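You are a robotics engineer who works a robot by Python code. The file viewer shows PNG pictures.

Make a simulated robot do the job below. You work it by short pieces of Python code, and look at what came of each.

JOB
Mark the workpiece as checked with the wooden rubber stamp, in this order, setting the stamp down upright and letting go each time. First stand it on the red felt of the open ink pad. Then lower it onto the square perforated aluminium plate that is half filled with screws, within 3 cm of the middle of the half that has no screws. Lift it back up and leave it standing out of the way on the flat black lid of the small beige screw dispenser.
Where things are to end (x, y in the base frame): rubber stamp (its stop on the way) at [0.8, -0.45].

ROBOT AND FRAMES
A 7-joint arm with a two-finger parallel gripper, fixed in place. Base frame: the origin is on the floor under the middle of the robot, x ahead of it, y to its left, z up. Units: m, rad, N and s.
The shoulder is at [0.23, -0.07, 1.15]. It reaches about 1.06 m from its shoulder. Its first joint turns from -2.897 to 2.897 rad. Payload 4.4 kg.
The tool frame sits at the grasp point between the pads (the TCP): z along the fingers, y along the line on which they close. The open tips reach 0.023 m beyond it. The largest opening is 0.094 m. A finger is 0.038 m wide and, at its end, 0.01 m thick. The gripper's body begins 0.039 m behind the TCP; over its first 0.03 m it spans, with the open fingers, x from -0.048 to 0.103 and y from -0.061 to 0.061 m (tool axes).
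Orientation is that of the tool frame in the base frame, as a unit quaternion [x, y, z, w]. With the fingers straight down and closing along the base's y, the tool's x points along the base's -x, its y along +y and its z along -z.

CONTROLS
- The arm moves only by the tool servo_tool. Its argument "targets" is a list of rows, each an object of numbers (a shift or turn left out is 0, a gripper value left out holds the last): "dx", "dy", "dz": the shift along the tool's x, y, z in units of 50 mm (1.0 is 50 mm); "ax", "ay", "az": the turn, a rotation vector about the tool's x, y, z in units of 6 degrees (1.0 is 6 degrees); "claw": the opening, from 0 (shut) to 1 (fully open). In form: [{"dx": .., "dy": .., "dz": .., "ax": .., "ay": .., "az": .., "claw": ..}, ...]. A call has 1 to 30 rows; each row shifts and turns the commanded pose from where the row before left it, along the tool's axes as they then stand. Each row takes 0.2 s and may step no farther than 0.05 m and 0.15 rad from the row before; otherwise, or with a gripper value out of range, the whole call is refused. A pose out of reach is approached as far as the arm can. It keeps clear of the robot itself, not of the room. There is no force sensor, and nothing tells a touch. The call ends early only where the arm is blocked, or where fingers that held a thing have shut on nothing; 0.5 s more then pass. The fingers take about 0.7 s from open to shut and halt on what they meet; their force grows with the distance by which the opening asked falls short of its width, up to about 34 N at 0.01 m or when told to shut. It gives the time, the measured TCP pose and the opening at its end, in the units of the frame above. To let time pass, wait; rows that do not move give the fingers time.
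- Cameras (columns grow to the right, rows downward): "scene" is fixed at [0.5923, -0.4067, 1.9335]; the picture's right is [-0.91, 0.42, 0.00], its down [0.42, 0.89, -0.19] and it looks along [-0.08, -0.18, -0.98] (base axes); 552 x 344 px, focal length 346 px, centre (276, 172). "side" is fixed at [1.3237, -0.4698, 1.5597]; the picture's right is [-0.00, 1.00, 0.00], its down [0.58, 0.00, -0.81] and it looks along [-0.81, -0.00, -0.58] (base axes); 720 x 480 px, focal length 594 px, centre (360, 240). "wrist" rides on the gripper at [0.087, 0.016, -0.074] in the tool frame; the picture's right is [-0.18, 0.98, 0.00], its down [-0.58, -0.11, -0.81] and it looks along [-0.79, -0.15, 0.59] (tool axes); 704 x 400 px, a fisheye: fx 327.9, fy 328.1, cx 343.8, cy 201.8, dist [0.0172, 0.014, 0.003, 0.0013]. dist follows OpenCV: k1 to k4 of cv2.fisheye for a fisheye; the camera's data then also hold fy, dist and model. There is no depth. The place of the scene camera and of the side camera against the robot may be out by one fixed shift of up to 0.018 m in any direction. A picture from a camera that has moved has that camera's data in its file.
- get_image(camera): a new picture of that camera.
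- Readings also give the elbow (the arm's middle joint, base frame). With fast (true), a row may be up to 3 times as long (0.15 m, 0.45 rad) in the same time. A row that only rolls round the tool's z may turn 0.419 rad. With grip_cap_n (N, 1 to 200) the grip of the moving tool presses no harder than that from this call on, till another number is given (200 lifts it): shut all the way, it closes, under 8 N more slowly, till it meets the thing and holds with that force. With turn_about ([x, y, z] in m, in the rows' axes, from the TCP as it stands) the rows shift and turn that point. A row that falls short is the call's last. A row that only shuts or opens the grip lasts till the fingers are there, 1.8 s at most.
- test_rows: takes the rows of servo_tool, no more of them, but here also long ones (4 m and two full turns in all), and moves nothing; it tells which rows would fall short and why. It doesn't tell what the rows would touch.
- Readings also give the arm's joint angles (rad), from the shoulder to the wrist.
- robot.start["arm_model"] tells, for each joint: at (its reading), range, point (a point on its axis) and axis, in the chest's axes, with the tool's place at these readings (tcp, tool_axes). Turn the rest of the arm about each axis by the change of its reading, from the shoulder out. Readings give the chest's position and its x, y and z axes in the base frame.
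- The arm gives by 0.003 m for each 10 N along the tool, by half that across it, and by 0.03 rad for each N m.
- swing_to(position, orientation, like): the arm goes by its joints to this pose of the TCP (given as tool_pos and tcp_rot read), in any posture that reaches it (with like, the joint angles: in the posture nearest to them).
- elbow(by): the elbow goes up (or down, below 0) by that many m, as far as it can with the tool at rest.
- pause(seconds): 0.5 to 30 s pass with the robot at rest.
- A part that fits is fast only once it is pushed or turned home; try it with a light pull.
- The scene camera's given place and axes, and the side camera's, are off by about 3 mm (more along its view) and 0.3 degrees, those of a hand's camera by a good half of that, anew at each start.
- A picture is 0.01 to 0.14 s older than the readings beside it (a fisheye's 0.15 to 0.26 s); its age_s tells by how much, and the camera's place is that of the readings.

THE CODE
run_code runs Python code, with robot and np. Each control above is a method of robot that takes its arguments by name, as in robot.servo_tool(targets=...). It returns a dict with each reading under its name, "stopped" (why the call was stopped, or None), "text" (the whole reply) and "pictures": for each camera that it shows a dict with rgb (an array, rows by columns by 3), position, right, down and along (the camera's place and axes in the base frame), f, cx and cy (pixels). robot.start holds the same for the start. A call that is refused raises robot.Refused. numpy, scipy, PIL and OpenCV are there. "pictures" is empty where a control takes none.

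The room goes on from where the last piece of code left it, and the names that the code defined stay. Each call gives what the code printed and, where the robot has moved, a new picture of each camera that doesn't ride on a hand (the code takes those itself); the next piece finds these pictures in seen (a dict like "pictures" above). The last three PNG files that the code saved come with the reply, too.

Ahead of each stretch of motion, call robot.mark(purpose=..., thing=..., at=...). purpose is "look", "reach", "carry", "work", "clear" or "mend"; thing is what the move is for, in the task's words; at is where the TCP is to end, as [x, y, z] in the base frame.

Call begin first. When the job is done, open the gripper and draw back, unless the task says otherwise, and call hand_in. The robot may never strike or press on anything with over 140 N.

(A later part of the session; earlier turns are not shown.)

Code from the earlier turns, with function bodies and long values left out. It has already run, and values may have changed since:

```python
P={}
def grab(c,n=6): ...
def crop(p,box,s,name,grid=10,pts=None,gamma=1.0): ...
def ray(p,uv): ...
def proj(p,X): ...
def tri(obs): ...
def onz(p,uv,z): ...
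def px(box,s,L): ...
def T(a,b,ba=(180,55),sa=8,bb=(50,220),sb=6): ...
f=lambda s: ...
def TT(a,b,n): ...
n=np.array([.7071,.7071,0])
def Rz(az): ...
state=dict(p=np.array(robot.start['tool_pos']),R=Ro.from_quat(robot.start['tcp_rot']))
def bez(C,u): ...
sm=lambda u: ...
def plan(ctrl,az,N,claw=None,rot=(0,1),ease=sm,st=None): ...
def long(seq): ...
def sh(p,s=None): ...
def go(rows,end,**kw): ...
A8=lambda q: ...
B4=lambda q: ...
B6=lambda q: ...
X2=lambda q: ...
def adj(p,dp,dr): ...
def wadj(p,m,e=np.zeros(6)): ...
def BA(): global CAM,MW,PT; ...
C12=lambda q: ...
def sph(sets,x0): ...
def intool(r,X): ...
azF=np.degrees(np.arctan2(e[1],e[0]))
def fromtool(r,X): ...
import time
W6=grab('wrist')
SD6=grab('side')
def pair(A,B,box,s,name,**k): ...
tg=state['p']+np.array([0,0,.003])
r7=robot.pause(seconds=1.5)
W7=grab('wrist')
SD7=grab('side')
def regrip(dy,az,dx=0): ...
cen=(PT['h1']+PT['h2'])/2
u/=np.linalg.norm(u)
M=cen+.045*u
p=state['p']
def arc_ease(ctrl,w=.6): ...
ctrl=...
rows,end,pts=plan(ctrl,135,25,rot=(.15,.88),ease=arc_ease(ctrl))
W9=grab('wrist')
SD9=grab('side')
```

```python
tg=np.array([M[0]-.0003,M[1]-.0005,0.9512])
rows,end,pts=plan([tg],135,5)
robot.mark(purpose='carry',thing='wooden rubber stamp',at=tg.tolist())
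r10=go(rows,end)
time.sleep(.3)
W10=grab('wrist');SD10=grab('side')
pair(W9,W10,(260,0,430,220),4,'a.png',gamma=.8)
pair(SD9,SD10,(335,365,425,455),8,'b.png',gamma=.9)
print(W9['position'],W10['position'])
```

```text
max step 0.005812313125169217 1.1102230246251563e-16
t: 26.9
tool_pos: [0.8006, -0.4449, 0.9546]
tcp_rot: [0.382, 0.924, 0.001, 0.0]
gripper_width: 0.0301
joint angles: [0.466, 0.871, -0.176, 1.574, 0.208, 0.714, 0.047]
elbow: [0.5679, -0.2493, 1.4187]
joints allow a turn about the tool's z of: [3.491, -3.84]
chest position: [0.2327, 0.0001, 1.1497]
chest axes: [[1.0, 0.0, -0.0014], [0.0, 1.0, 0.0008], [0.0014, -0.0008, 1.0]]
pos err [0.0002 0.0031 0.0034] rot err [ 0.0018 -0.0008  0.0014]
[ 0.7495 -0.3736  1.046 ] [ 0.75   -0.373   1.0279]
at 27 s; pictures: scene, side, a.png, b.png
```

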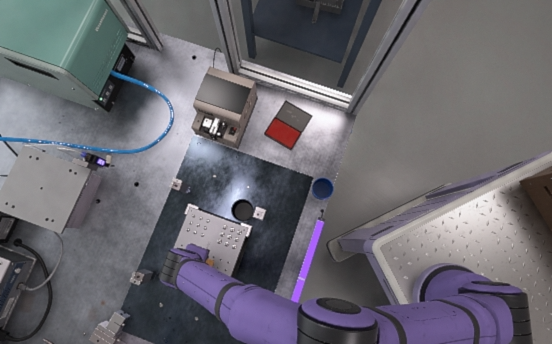

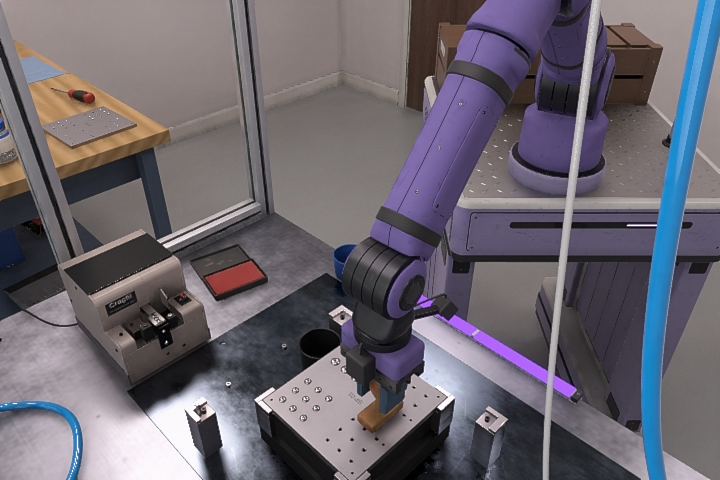

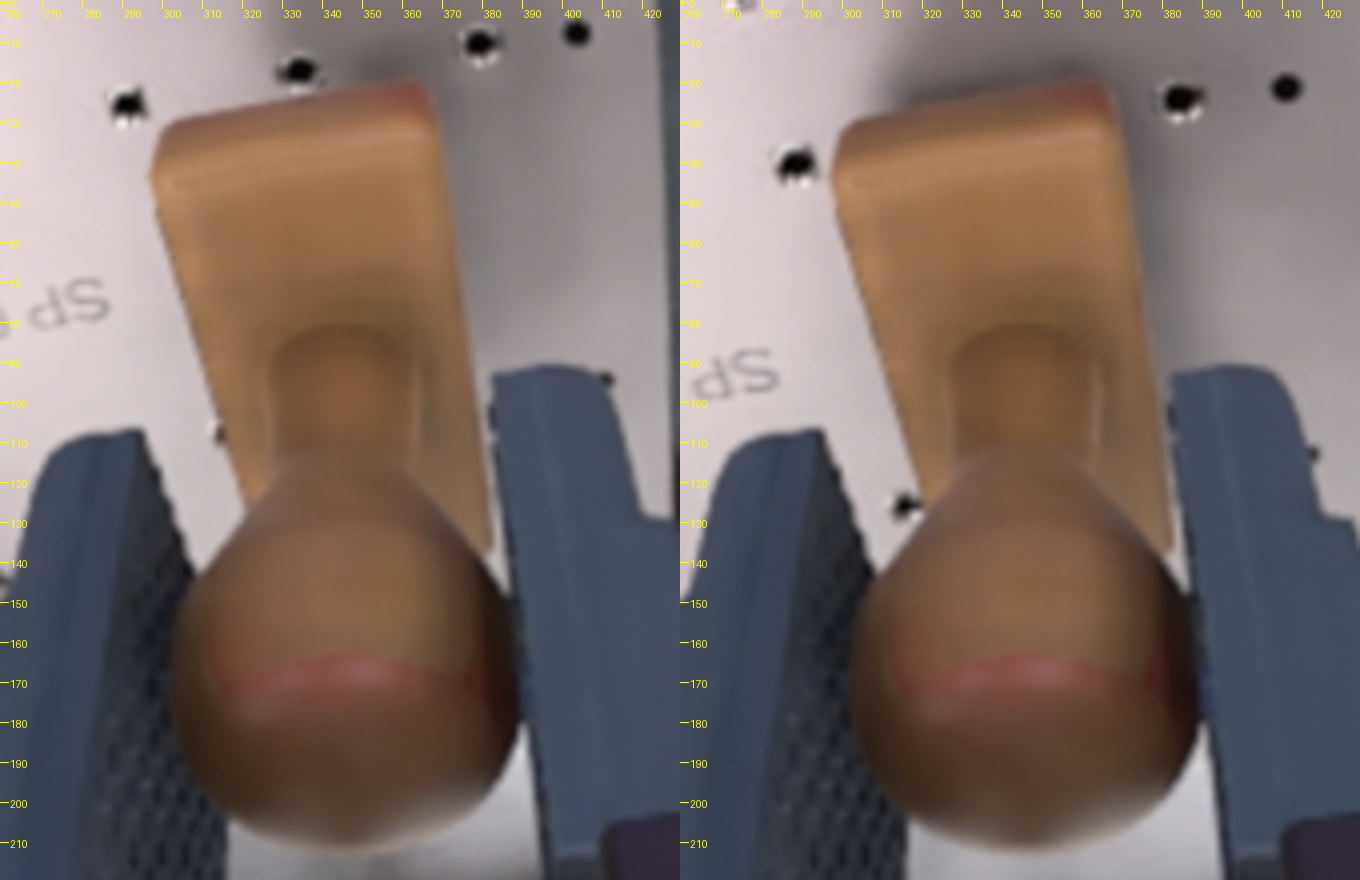

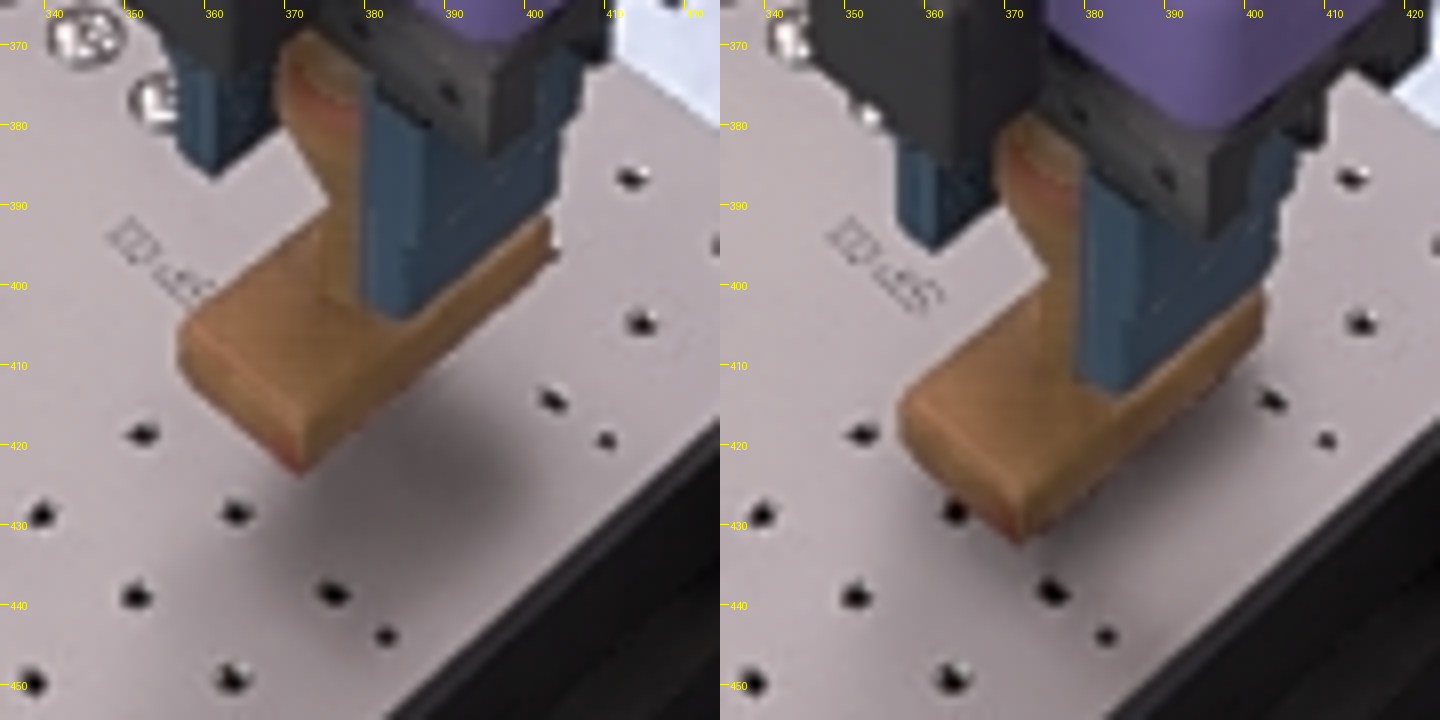

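```python
tg=state['p']+np.array([0,0,-.0025])
rows,end,pts=plan([tg],135,2)
robot.mark(purpose='work',thing='wooden rubber stamp',at=tg.tolist())
r11=go(rows,end)
time.sleep(.3)
W11=grab('wrist');SD11=grab('side')
pair(W10,W11,(260,0,430,220),4,'a.png',gamma=.8)
pair(SD10,SD11,(335,365,425,455),8,'b.png',gamma=.9)
print(W10['position'],W11['position'])
```

```text
max step 0.0012499999999999736 0.0
t: 27.4
tool_pos: [0.8005, -0.4452, 0.9546]
tcp_rot: [0.382, 0.924, 0.001, -0.001]
gripper_width: 0.0301
joint angles: [0.468, 0.873, -0.175, 1.573, 0.208, 0.714, 0.045]
elbow: [0.568, -0.2504, 1.4187]
joints allow a turn about the tool's z of: [3.491, -3.84]
chest position: [0.2324, 0.0003, 1.1497]
chest axes: [[1.0, 0.0, -0.0012], [0.0, 1.0, 0.0007], [0.0012, -0.0007, 1.0]]
pos err [0.0001 0.0028 0.0059] rot err [0.0026 0.0011 0.0014]
[ 0.75   -0.373   1.0279] [ 0.7498 -0.3734  1.0279]
at 27 s; pictures: scene, side, a.png, b.png
```

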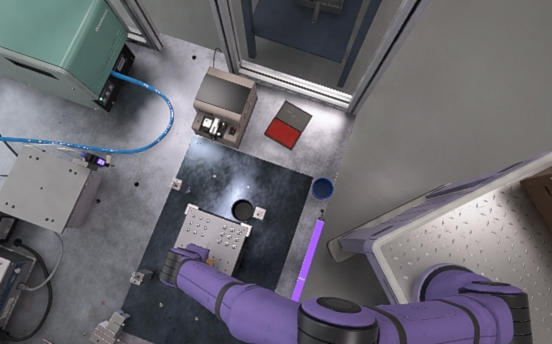

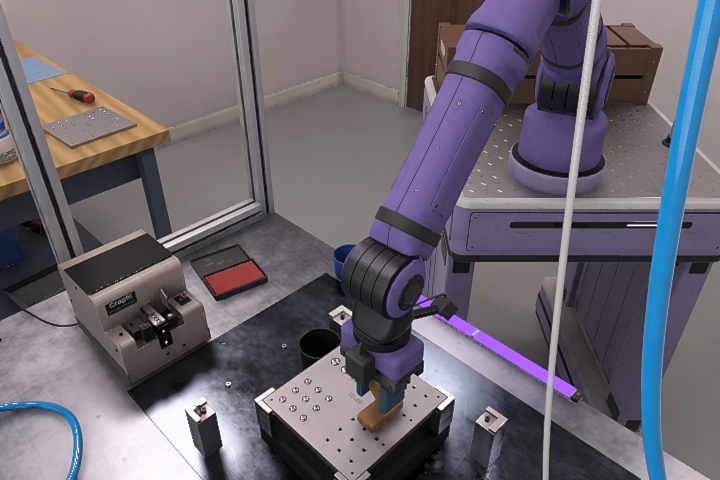

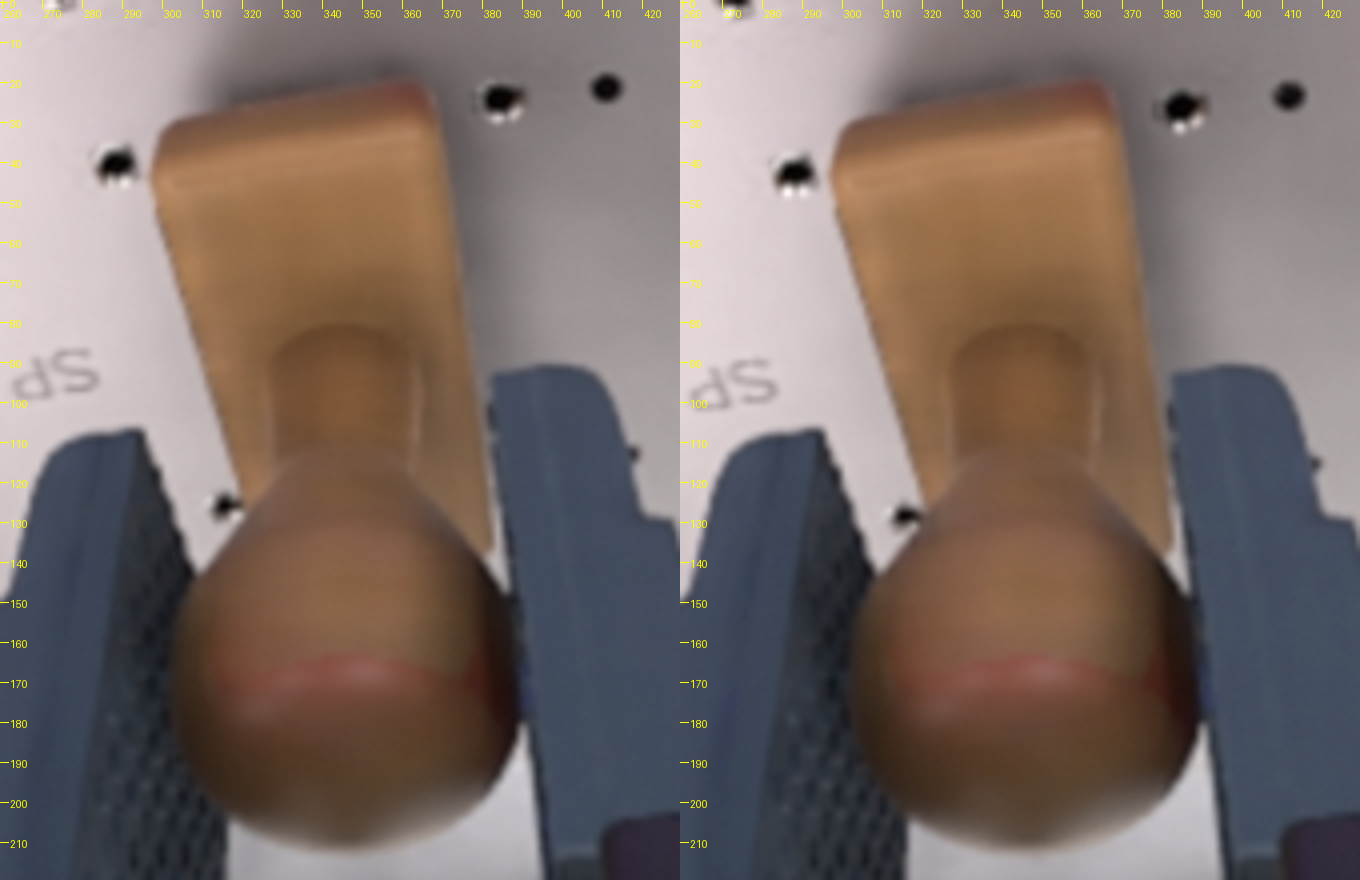

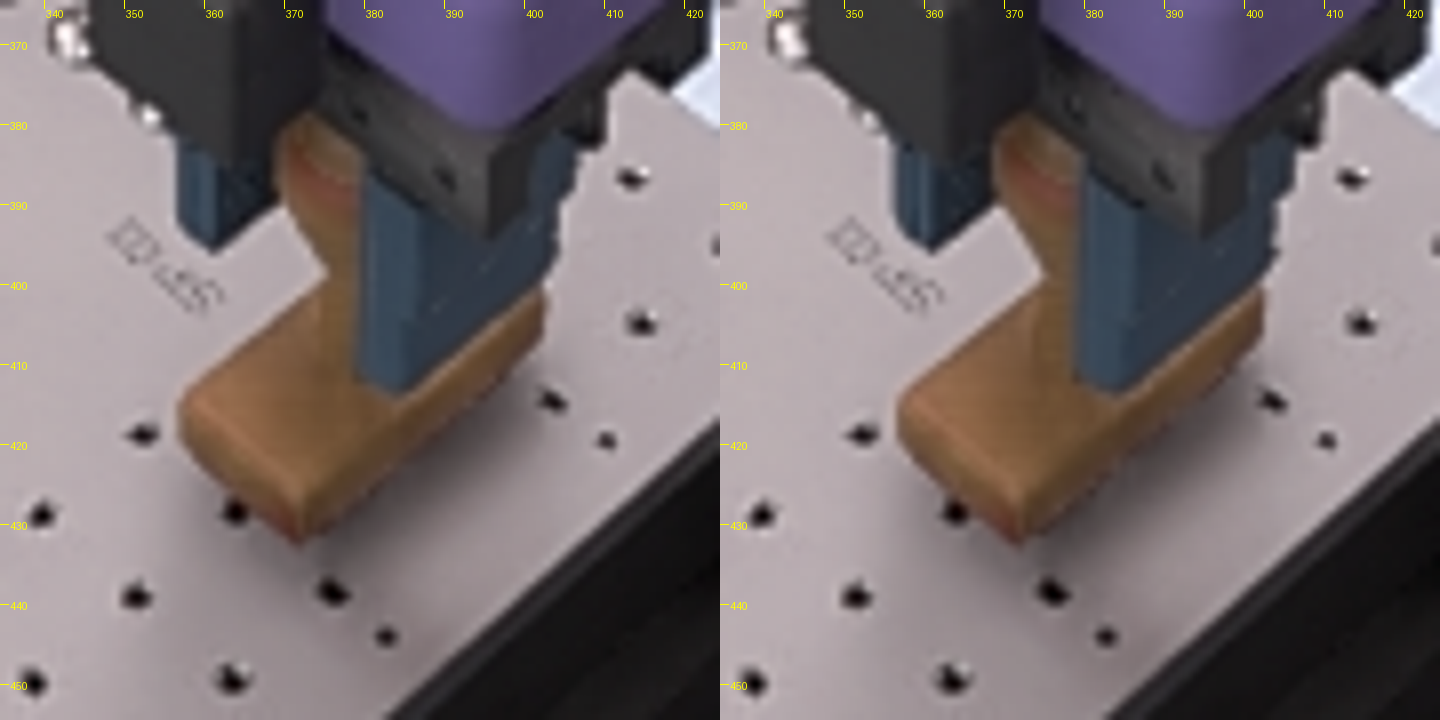

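```python
tg=state['p']+np.array([0,0.001,.0045])
rows,end,pts=plan([tg],135,1,claw=.75)
robot.mark(purpose='clear',thing='wooden rubber stamp',at=tg.tolist())
r12=go(rows+[{'claw':.75}],end)
r12=robot.pause(seconds=1.5);print(r12['text'])
W12=grab('wrist');SD12=grab('side')
pair(W11,W12,(210,0,490,240),3,'a.png',gamma=.8,grid=20)
pair(SD11,SD12,(335,365,425,455),8,'b.png',gamma=.9)
pair(P['side'],SD12,(50,220,220,390),4,'c.png',gamma=.7)
```

```text
max step 0.004609772228646394 0.0
t: 28.0
tool_pos: [0.8011, -0.4448, 0.9549]
tcp_rot: [0.382, 0.924, 0.002, 0.0]
gripper_width: 0.0704
joint angles: [0.468, 0.871, -0.175, 1.573, 0.209, 0.716, 0.047]
elbow: [0.5667, -0.2466, 1.4187]
joints allow a turn about the tool's z of: [3.491, -3.84]
chest position: [0.2327, 0.0, 1.1497]
chest axes: [[1.0, 0.0, -0.0015], [0.0, 1.0, 0.0008], [0.0015, -0.0008, 1.0]]
pos err [0.0007 0.0022 0.0017] rot err [ 0.0037 -0.0015  0.0014]
t: 29.5
tool_pos: [0.801, -0.4448, 0.9551]
tcp_rot: [0.382, 0.924, 0.001, -0.001]
gripper_width: 0.0704
joint angles: [0.468, 0.871, -0.175, 1.573, 0.208, 0.716, 0.047]
elbow: [0.5667, -0.2466, 1.4187]
chest position: [0.2327, 0.0, 1.1497]
chest axes: [[1.0, 0.0, -0.0015], [0.0, 1.0, 0.0009], [0.0015, -0.0009, 1.0]]
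at 29 s; pictures: scene, side, a.png, b.png, c.png
```

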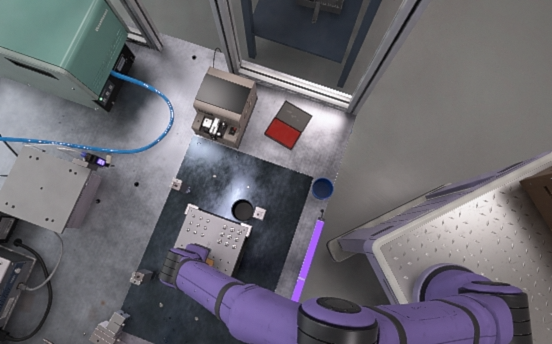

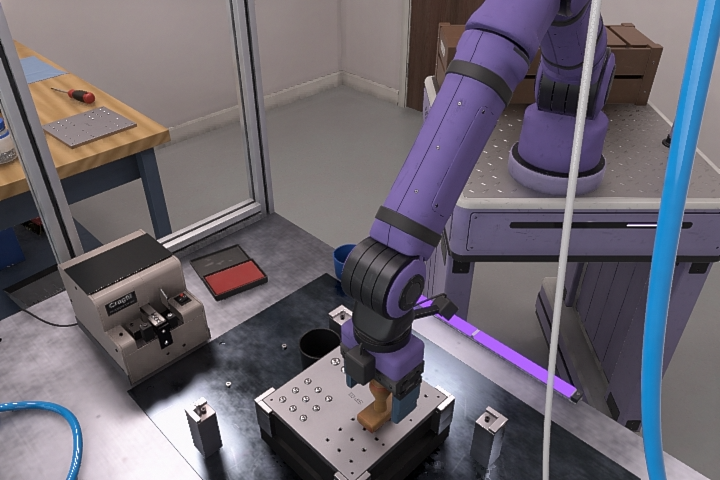

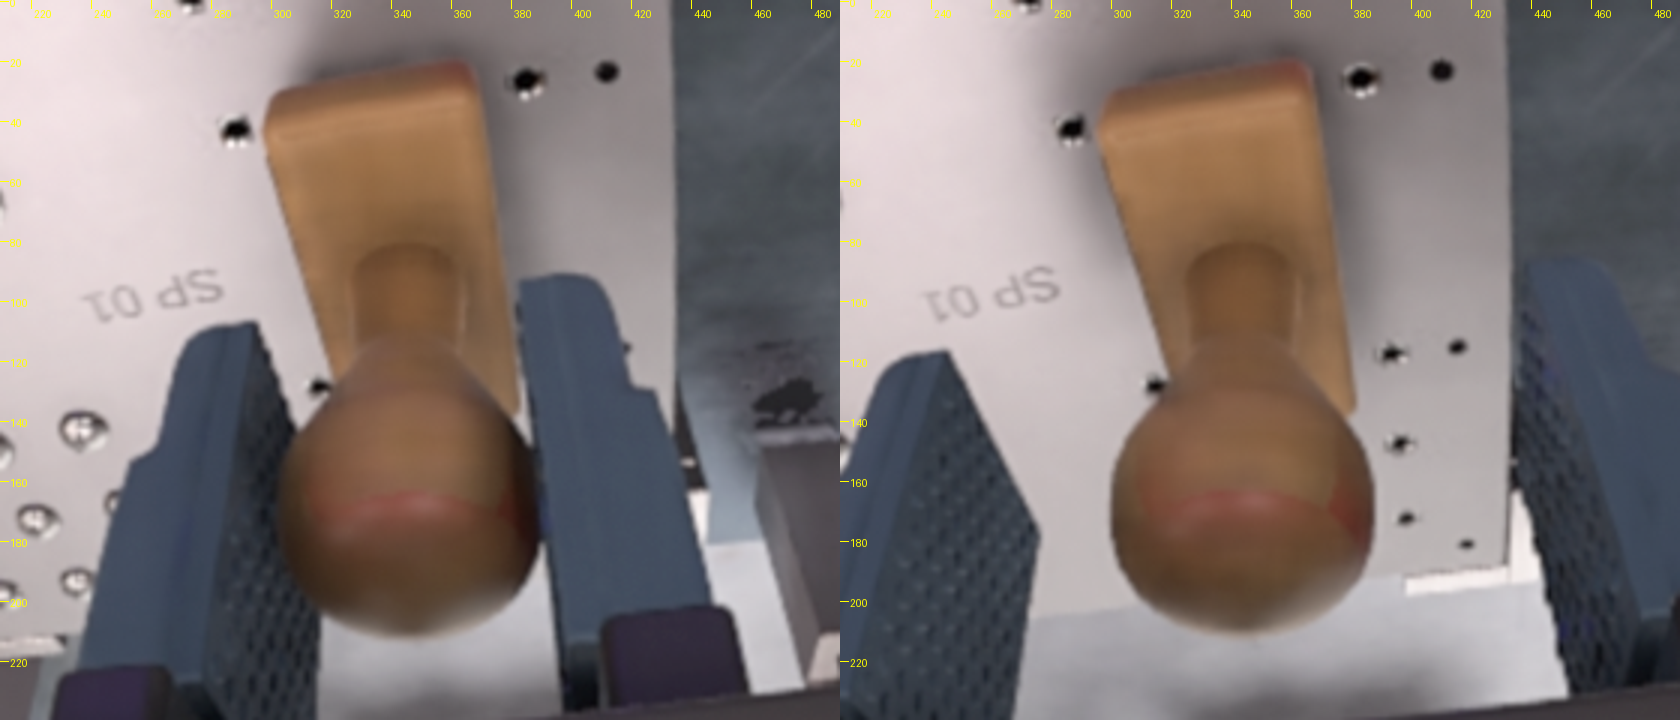

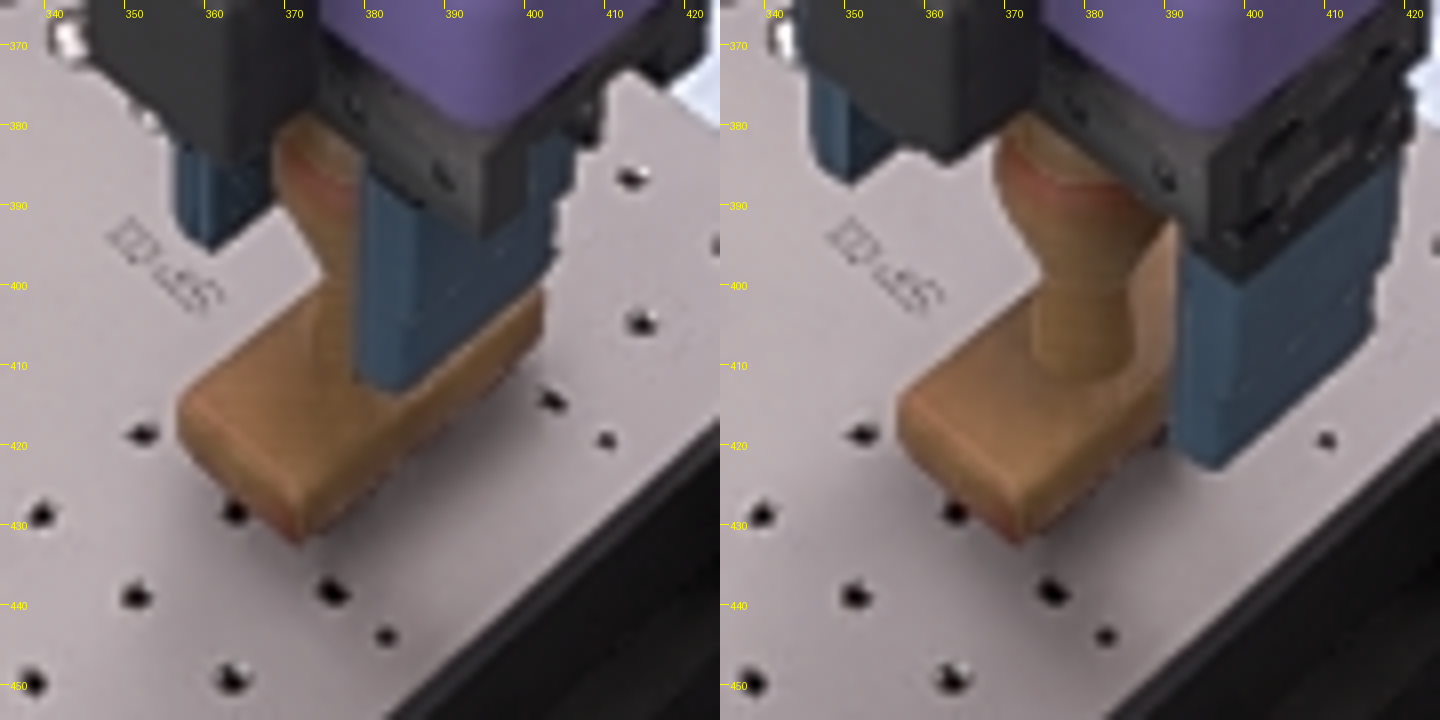

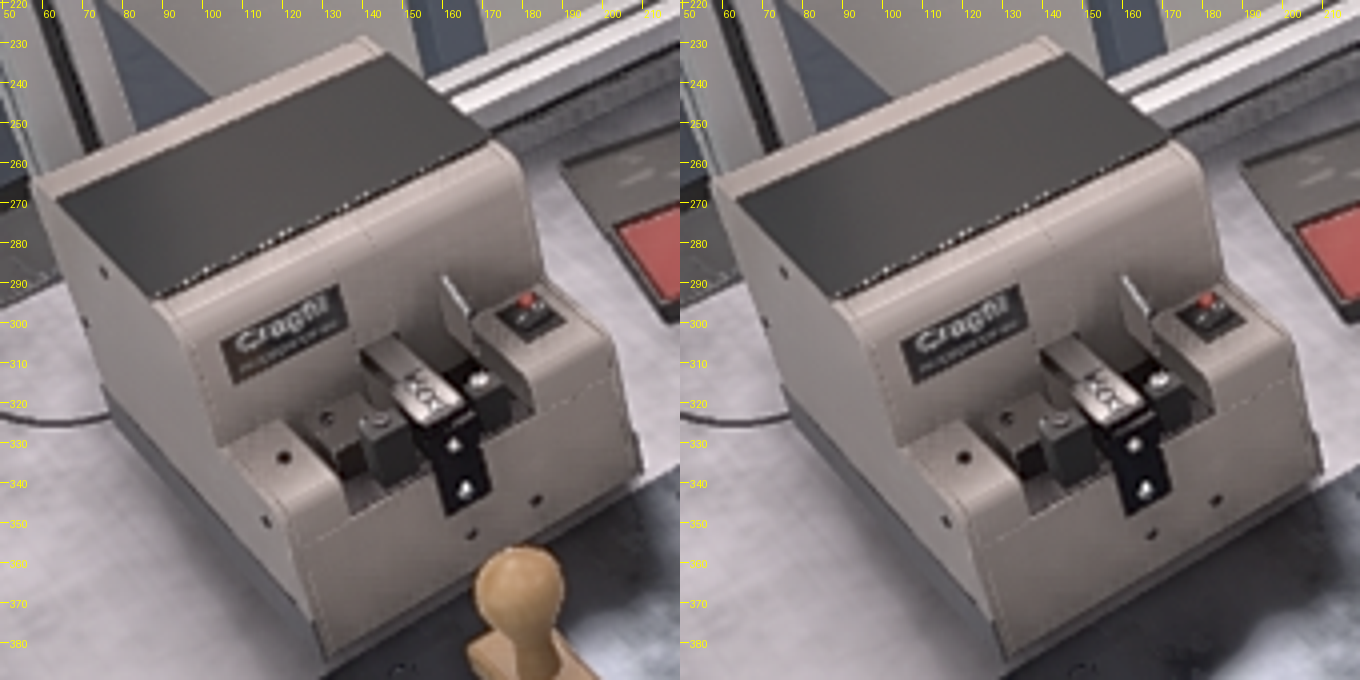

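```python
r13=regrip(-0.0006,135)
L=np.mean([PT['l%d'%i] for i in range(4)],0);L[:2]+=0.0015
p=state['p']
ctrl=[(p[0],p[1],1.02),(p[0]-.005,p[1]-.01,1.08),(0.67,-0.66,1.09),(L[0]+.005,L[1]+.01,1.11),(L[0],L[1],1.08),(L[0],L[1],1.032)]
rows,end,pts=plan(ctrl,134.5,24,rot=(.15,.88),ease=arc_ease(ctrl))
print(np.c_[pts,pts@n][10:])
tr=robot.test_rows(targets=rows)['text'];print(tr);assert 'every row' in tr
robot.mark(purpose='carry',thing='wooden rubber stamp',at=[float(L[0]),float(L[1]),1.016])
r14=go(rows,end)
time.sleep(.3)
W14=grab('wrist');SD14=grab('side')
crop(W14,(0,0,704,400),2,'a.png',grid=50,gamma=.8,pts=[proj(wadj(W14,MW),PT['l%d'%i]*a+PT['l%d'%((i+1)%4)]*(1-a)) for i in range(4) for a in (0,.25,.5,.75)])
crop(SD14,(40,160,200,320),6,'b.png',gamma=.7)
```

```text
max step 0.0005999999999999666 0.0
t: 32.0
tool_pos: [0.7986, -0.446, 0.9556]
tcp_rot: [0.382, 0.924, 0.002, -0.001]
gripper_width: 0.0306
joint angles: [0.471, 0.869, -0.173, 1.576, 0.209, 0.716, 0.044]
elbow: [0.5696, -0.2494, 1.4197]
joints allow a turn about the tool's z of: [3.491, -3.84]
chest position: [0.2327, 0.0, 1.1497]
chest axes: [[1.0, 0.0, -0.0015], [0.0, 1.0, 0.0009], [0.0015, -0.0009, 1.0]]
pos err [-0.0014  0.0014  0.0024] rot err [0.0045 0.0003 0.0014]
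max step 0.044364094222019625 0.0007811137562823544
[[ 0.6992 -0.6114  1.0751  0.0621]
 [ 0.6761 -0.6488  1.0807  0.0193]
 [ 0.6528 -0.6864  1.0845 -0.0238]
 [ 0.63   -0.723   1.0868 -0.0658]
 [ 0.6085 -0.7577  1.0873 -0.1055]
 [ 0.5888 -0.7893  1.0859 -0.1417]
 [ 0.5718 -0.8167  1.0824 -0.1732]
 [ 0.5581 -0.8389  1.0765 -0.1985]
 [ 0.5484 -0.8546  1.068  -0.2165]
 [ 0.543  -0.8634  1.0575 -0.2265]
 [ 0.541  -0.8668  1.0472 -0.2304]
 [ 0.5404 -0.8677  1.0389 -0.2314]
 [ 0.5404 -0.8679  1.0338 -0.2316]
 [ 0.5404 -0.8679  1.032  -0.2316]]
every row is in reach
t: 37.1
tool_pos: [0.5393, -0.8665, 1.0326]
tcp_rot: [0.387, 0.922, 0.001, 0.0]
gripper_width: 0.0305
joint angles: [1.14, 1.173, -0.19, 0.702, 0.187, 1.278, -0.475]
elbow: [0.4097, -0.479, 1.2948]
joints allow a turn about the tool's z of: [3.665, -2.793]
chest position: [0.2314, -0.0014, 1.1496]
chest axes: [[1.0, -0.0001, -0.0012], [0.0001, 1.0, 0.0016], [0.0012, -0.0016, 1.0]]
pos err [-0.0011  0.0014  0.0006] rot err [ 0.0018 -0.0008 -0.0007]
at 37 s; pictures: scene, side, a.png, b.png
```

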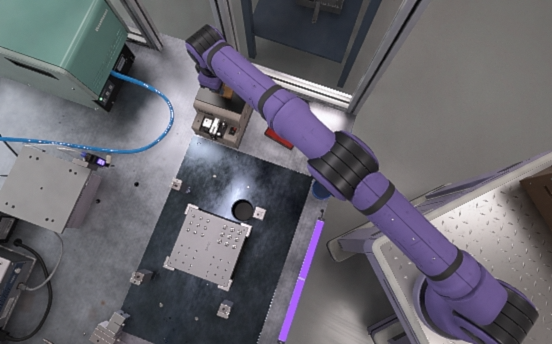

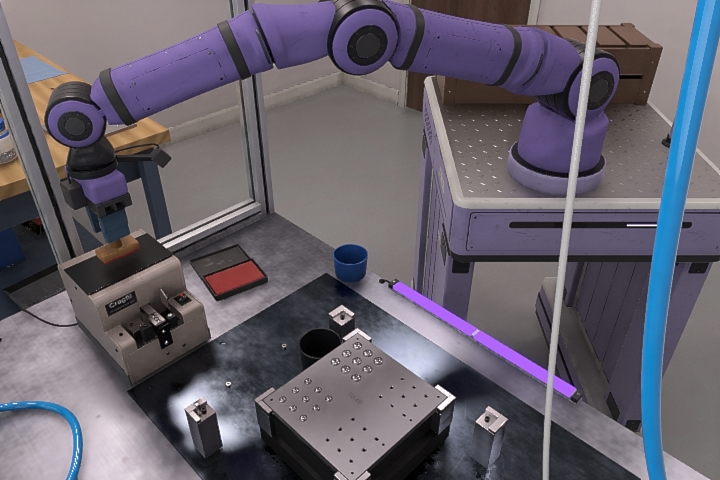

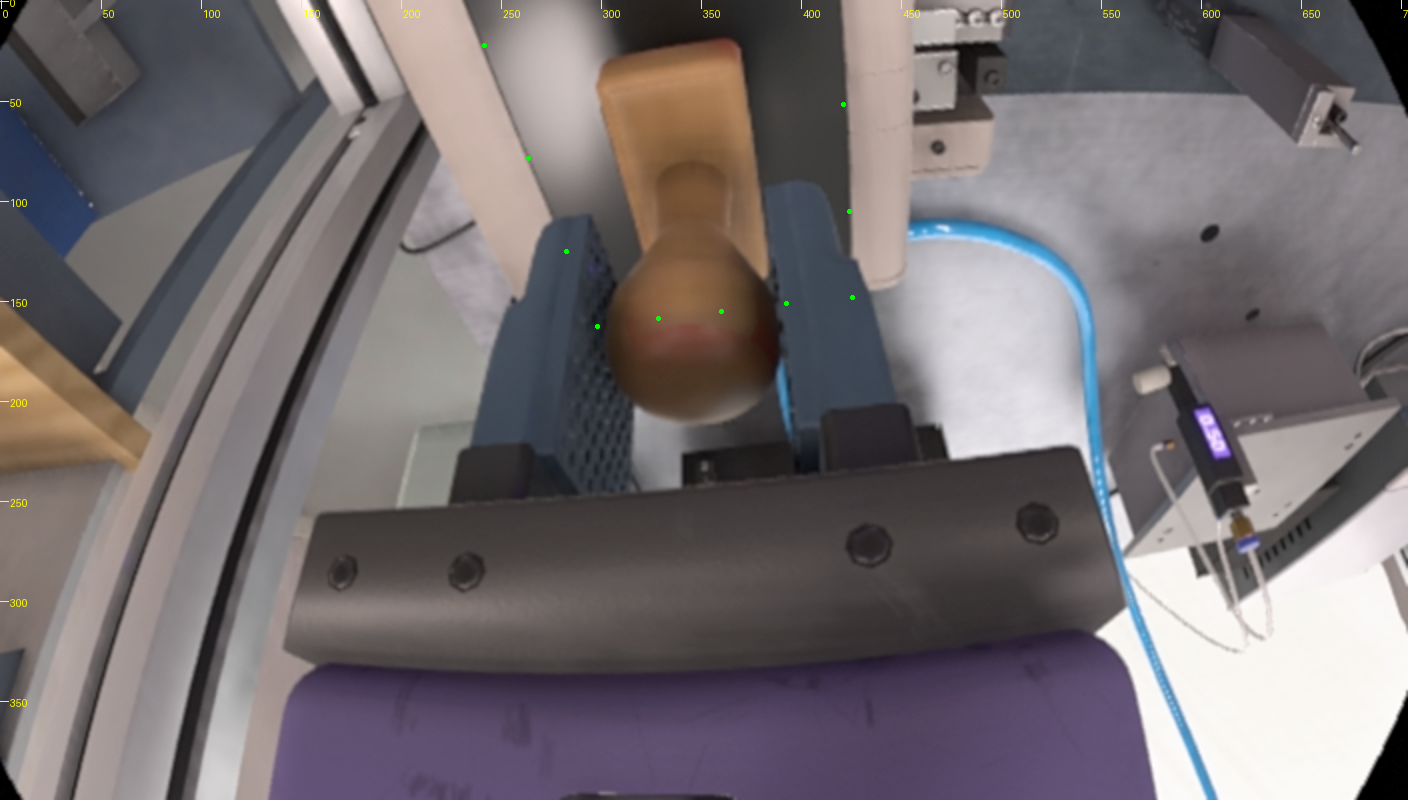

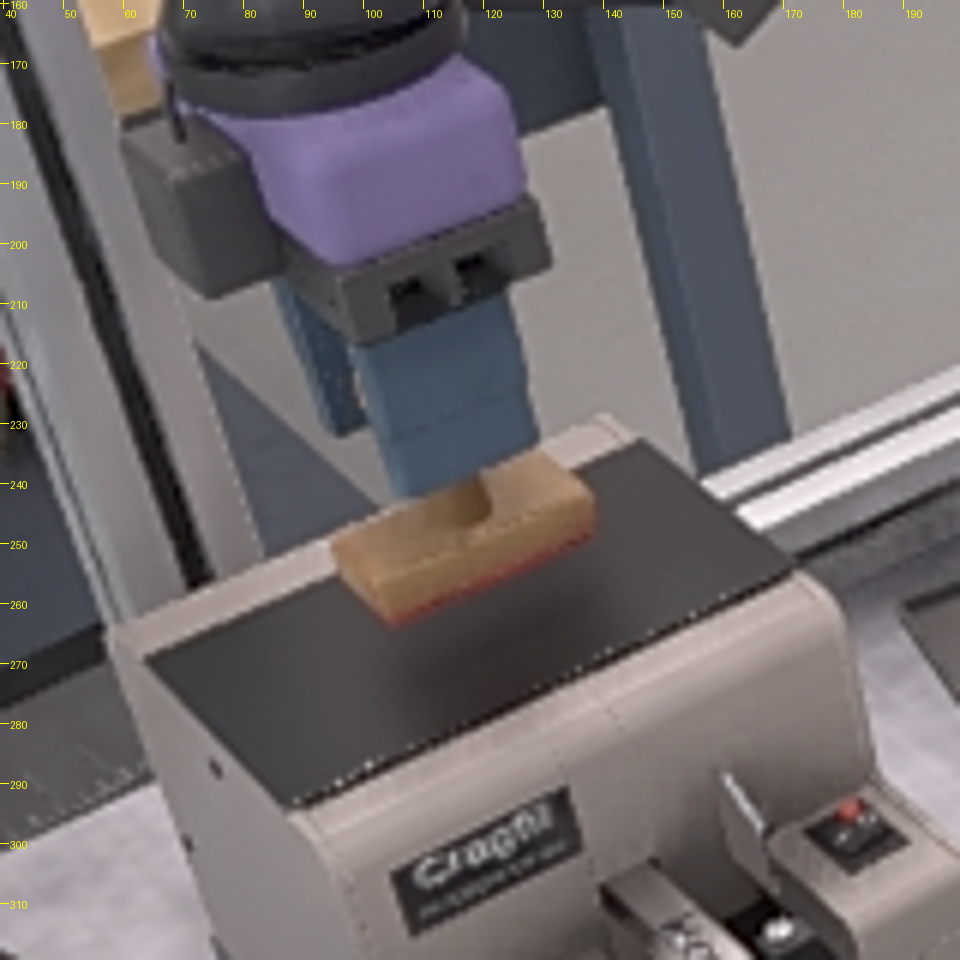

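```python
tg=np.array([L[0],L[1],1.0135])
rows,end,pts=plan([tg],134.5,5)
robot.mark(purpose='carry',thing='wooden rubber stamp',at=tg.tolist())
r15=go(rows,end)
time.sleep(.3)
W15=grab('wrist');SD15=grab('side')
pair(W14,W15,(260,0,430,220),4,'a.png',gamma=.8)
pair(SD14,SD15,(70,210,170,300),7,'b.png',gamma=.6)
print(W14['position'],W15['position'])
```

```text
max step 0.005716814395936521 0.0
t: 38.3
tool_pos: [0.5396, -0.8686, 1.017]
tcp_rot: [0.387, 0.922, 0.001, 0.0]
gripper_width: 0.0305
joint angles: [1.141, 1.194, -0.188, 0.702, 0.187, 1.258, -0.476]
elbow: [0.409, -0.4804, 1.284]
joints allow a turn about the tool's z of: [3.665, -2.793]
chest position: [0.2314, -0.0012, 1.1497]
chest axes: [[1.0, 0.0, -0.0011], [0.0, 1.0, 0.0015], [0.0011, -0.0015, 1.0]]
pos err [-0.0008 -0.0007  0.0035] rot err [ 0.0018 -0.0008 -0.0007]
[ 0.4897 -0.7939  1.1077] [ 0.491  -0.7958  1.0914]
at 38 s; pictures: scene, side, a.png, b.png
```

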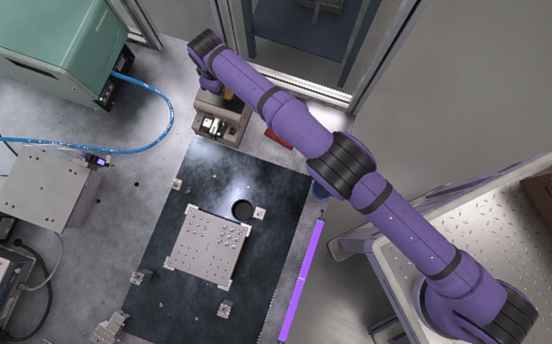

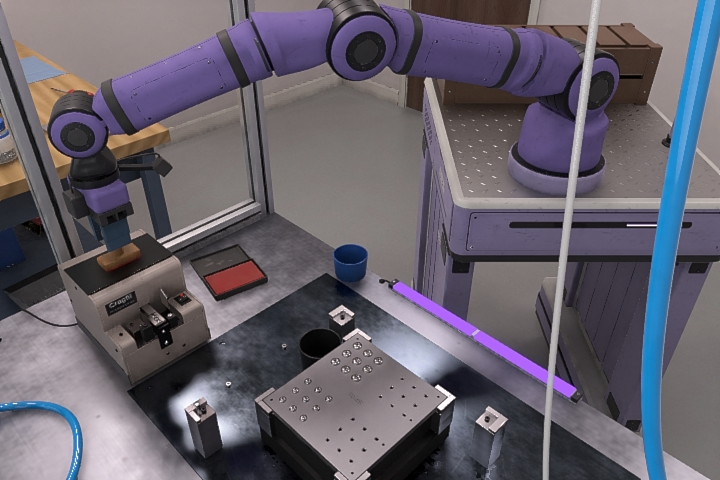

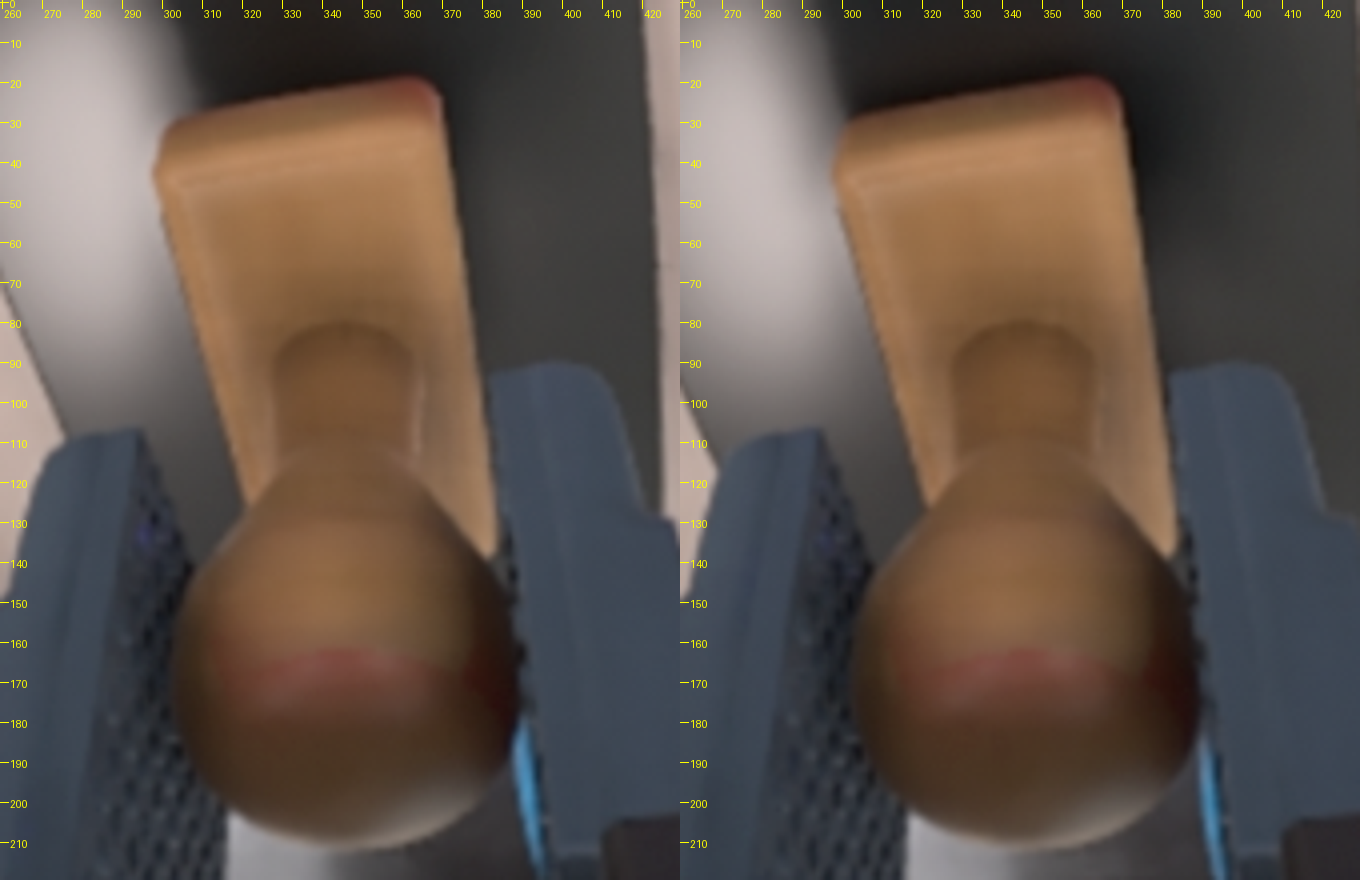

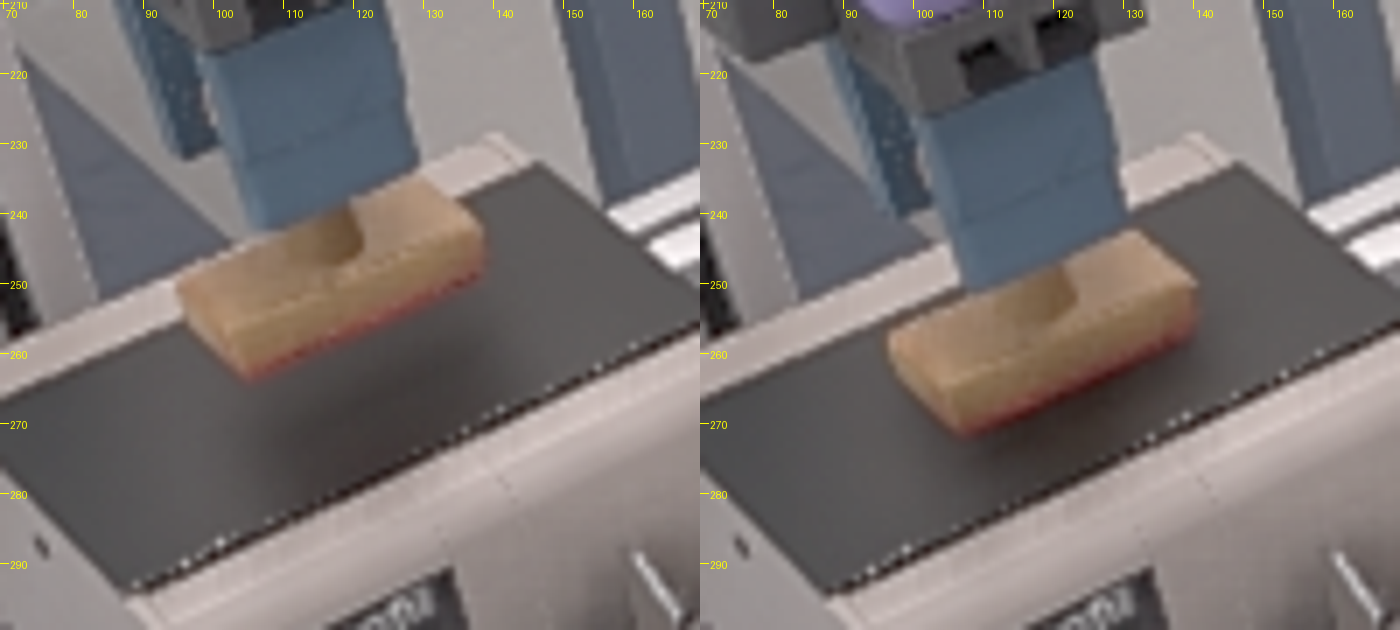

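```python
E=np.array([0.555,-0.72,1.18])
robot.mark(purpose='clear',thing='wooden rubber stamp',at=E.tolist())
rows,end,pts=plan([state['p']+np.array([0,0,.002])],134.5,1,claw=.85)
r16=go(rows+[{'claw':.85}],end)
if r16['gripper_width']<.06: print(robot.servo_tool(targets=[{'claw':.85}]*2)['text'])
p=state['p'];ctrl=[(p[0],p[1],1.10),(p[0],p[1]+.02,1.15),E]
rows,end,pts=plan(ctrl,134.5,12,claw=lambda u:.85+.15*u)
r17=go(rows,end)
time.sleep(.5)
SD17=grab('side');SC17=grab('scene')
pair(P['side'],SD17,(40,190,290,400),3,'a.png',gamma=.7,grid=20)
pair(P['side'],SD17,(170,230,520,480),2,'b.png',gamma=.8,grid=20)
```

```text
max step 0.002000000000000002 0.0
t: 39.3
tool_pos: [0.5396, -0.8688, 1.0168]
tcp_rot: [0.387, 0.922, 0.003, -0.001]
gripper_width: 0.0794
joint angles: [1.141, 1.196, -0.188, 0.696, 0.187, 1.264, -0.475]
elbow: [0.4106, -0.4831, 1.2819]
joints allow a turn about the tool's z of: [3.665, -2.793]
chest position: [0.2314, -0.0014, 1.1496]
chest axes: [[1.0, 0.0, -0.0012], [0.0, 1.0, 0.0016], [0.0012, -0.0016, 1.0]]
pos err [-0.0008 -0.0009  0.0013] rot err [ 0.0063 -0.0005 -0.0007]
max step 0.030166529246726883 0.0
t: 42.1
tool_pos: [0.5541, -0.7198, 1.1801]
tcp_rot: [0.387, 0.922, 0.001, 0.0]
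gripper_width: 0.0917
joint angles: [0.967, 0.698, -0.243, 1.288, 0.169, 1.176, -0.426]
elbow: [0.4105, -0.3507, 1.4801]
joints allow a turn about the tool's z of: [3.84, -3.142]
chest position: [0.2314, -0.0009, 1.1496]
chest axes: [[1.0, 0.0, -0.0012], [0.0, 1.0, 0.0012], [0.0012, -0.0012, 1.0]]
pos err [-0.0009  0.0002  0.0001] rot err [ 0.0018 -0.0008 -0.0007]
at 42 s; pictures: scene, side, a.png, b.png
```

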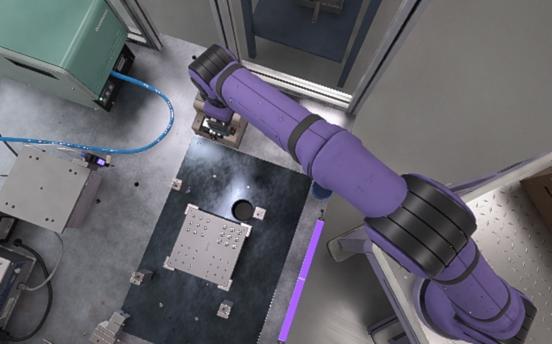

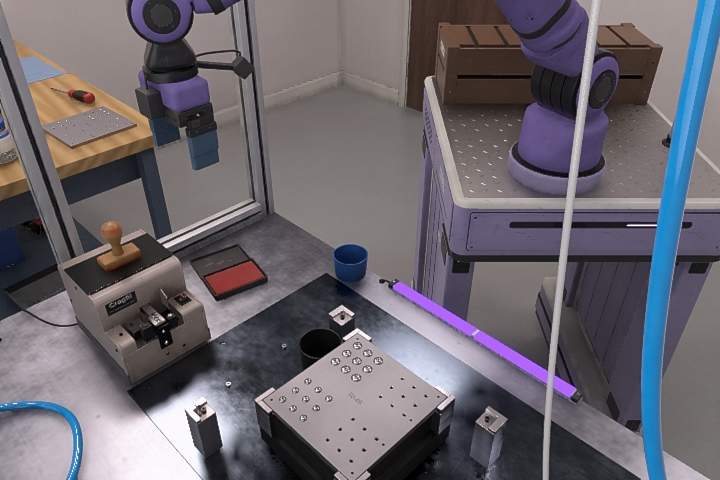

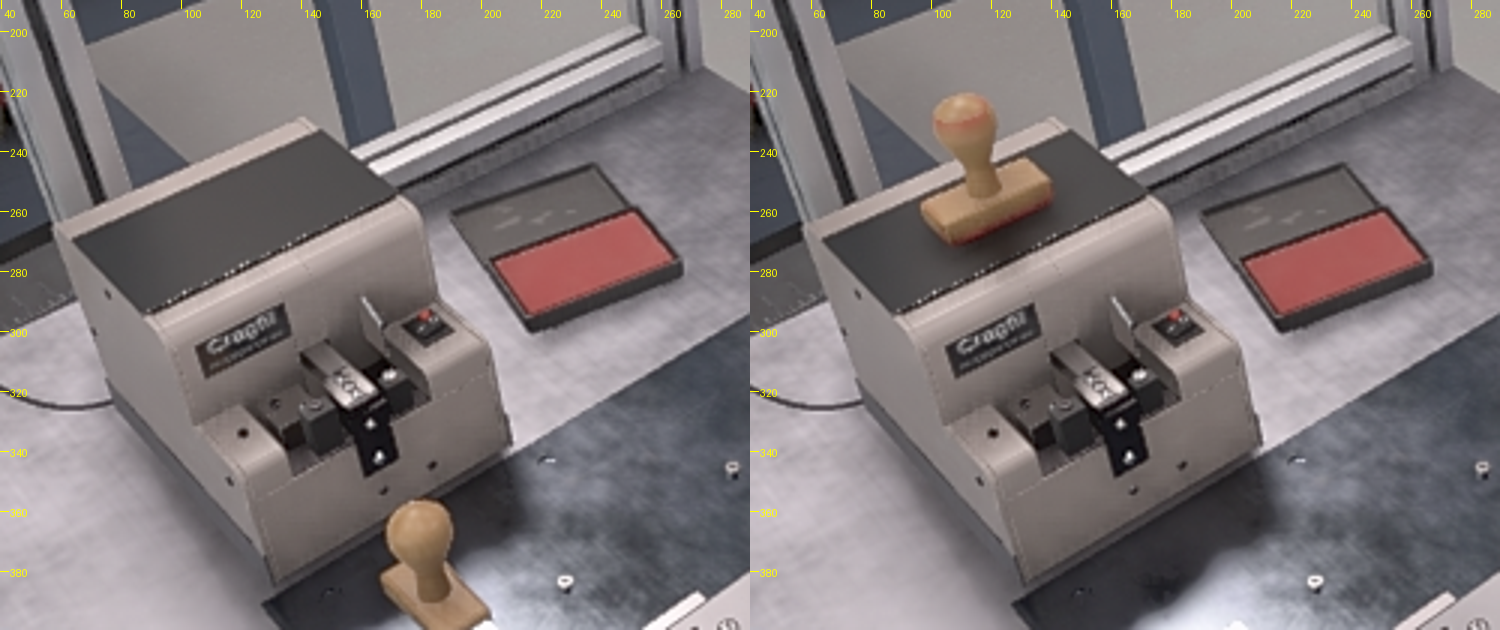

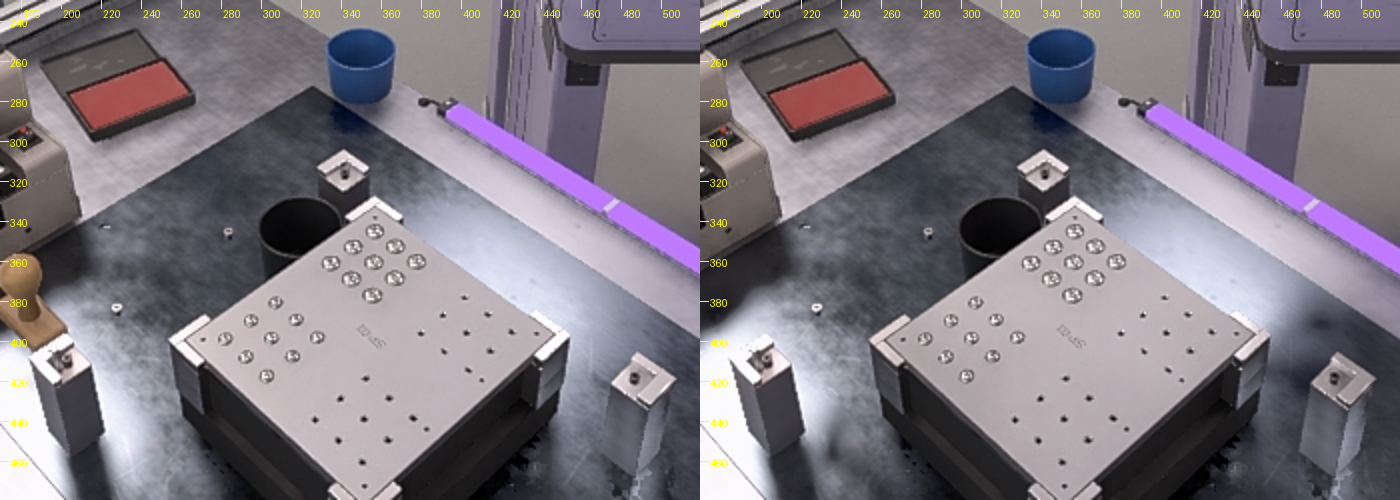

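Request:
hand_in()

```text
Handed in.
```

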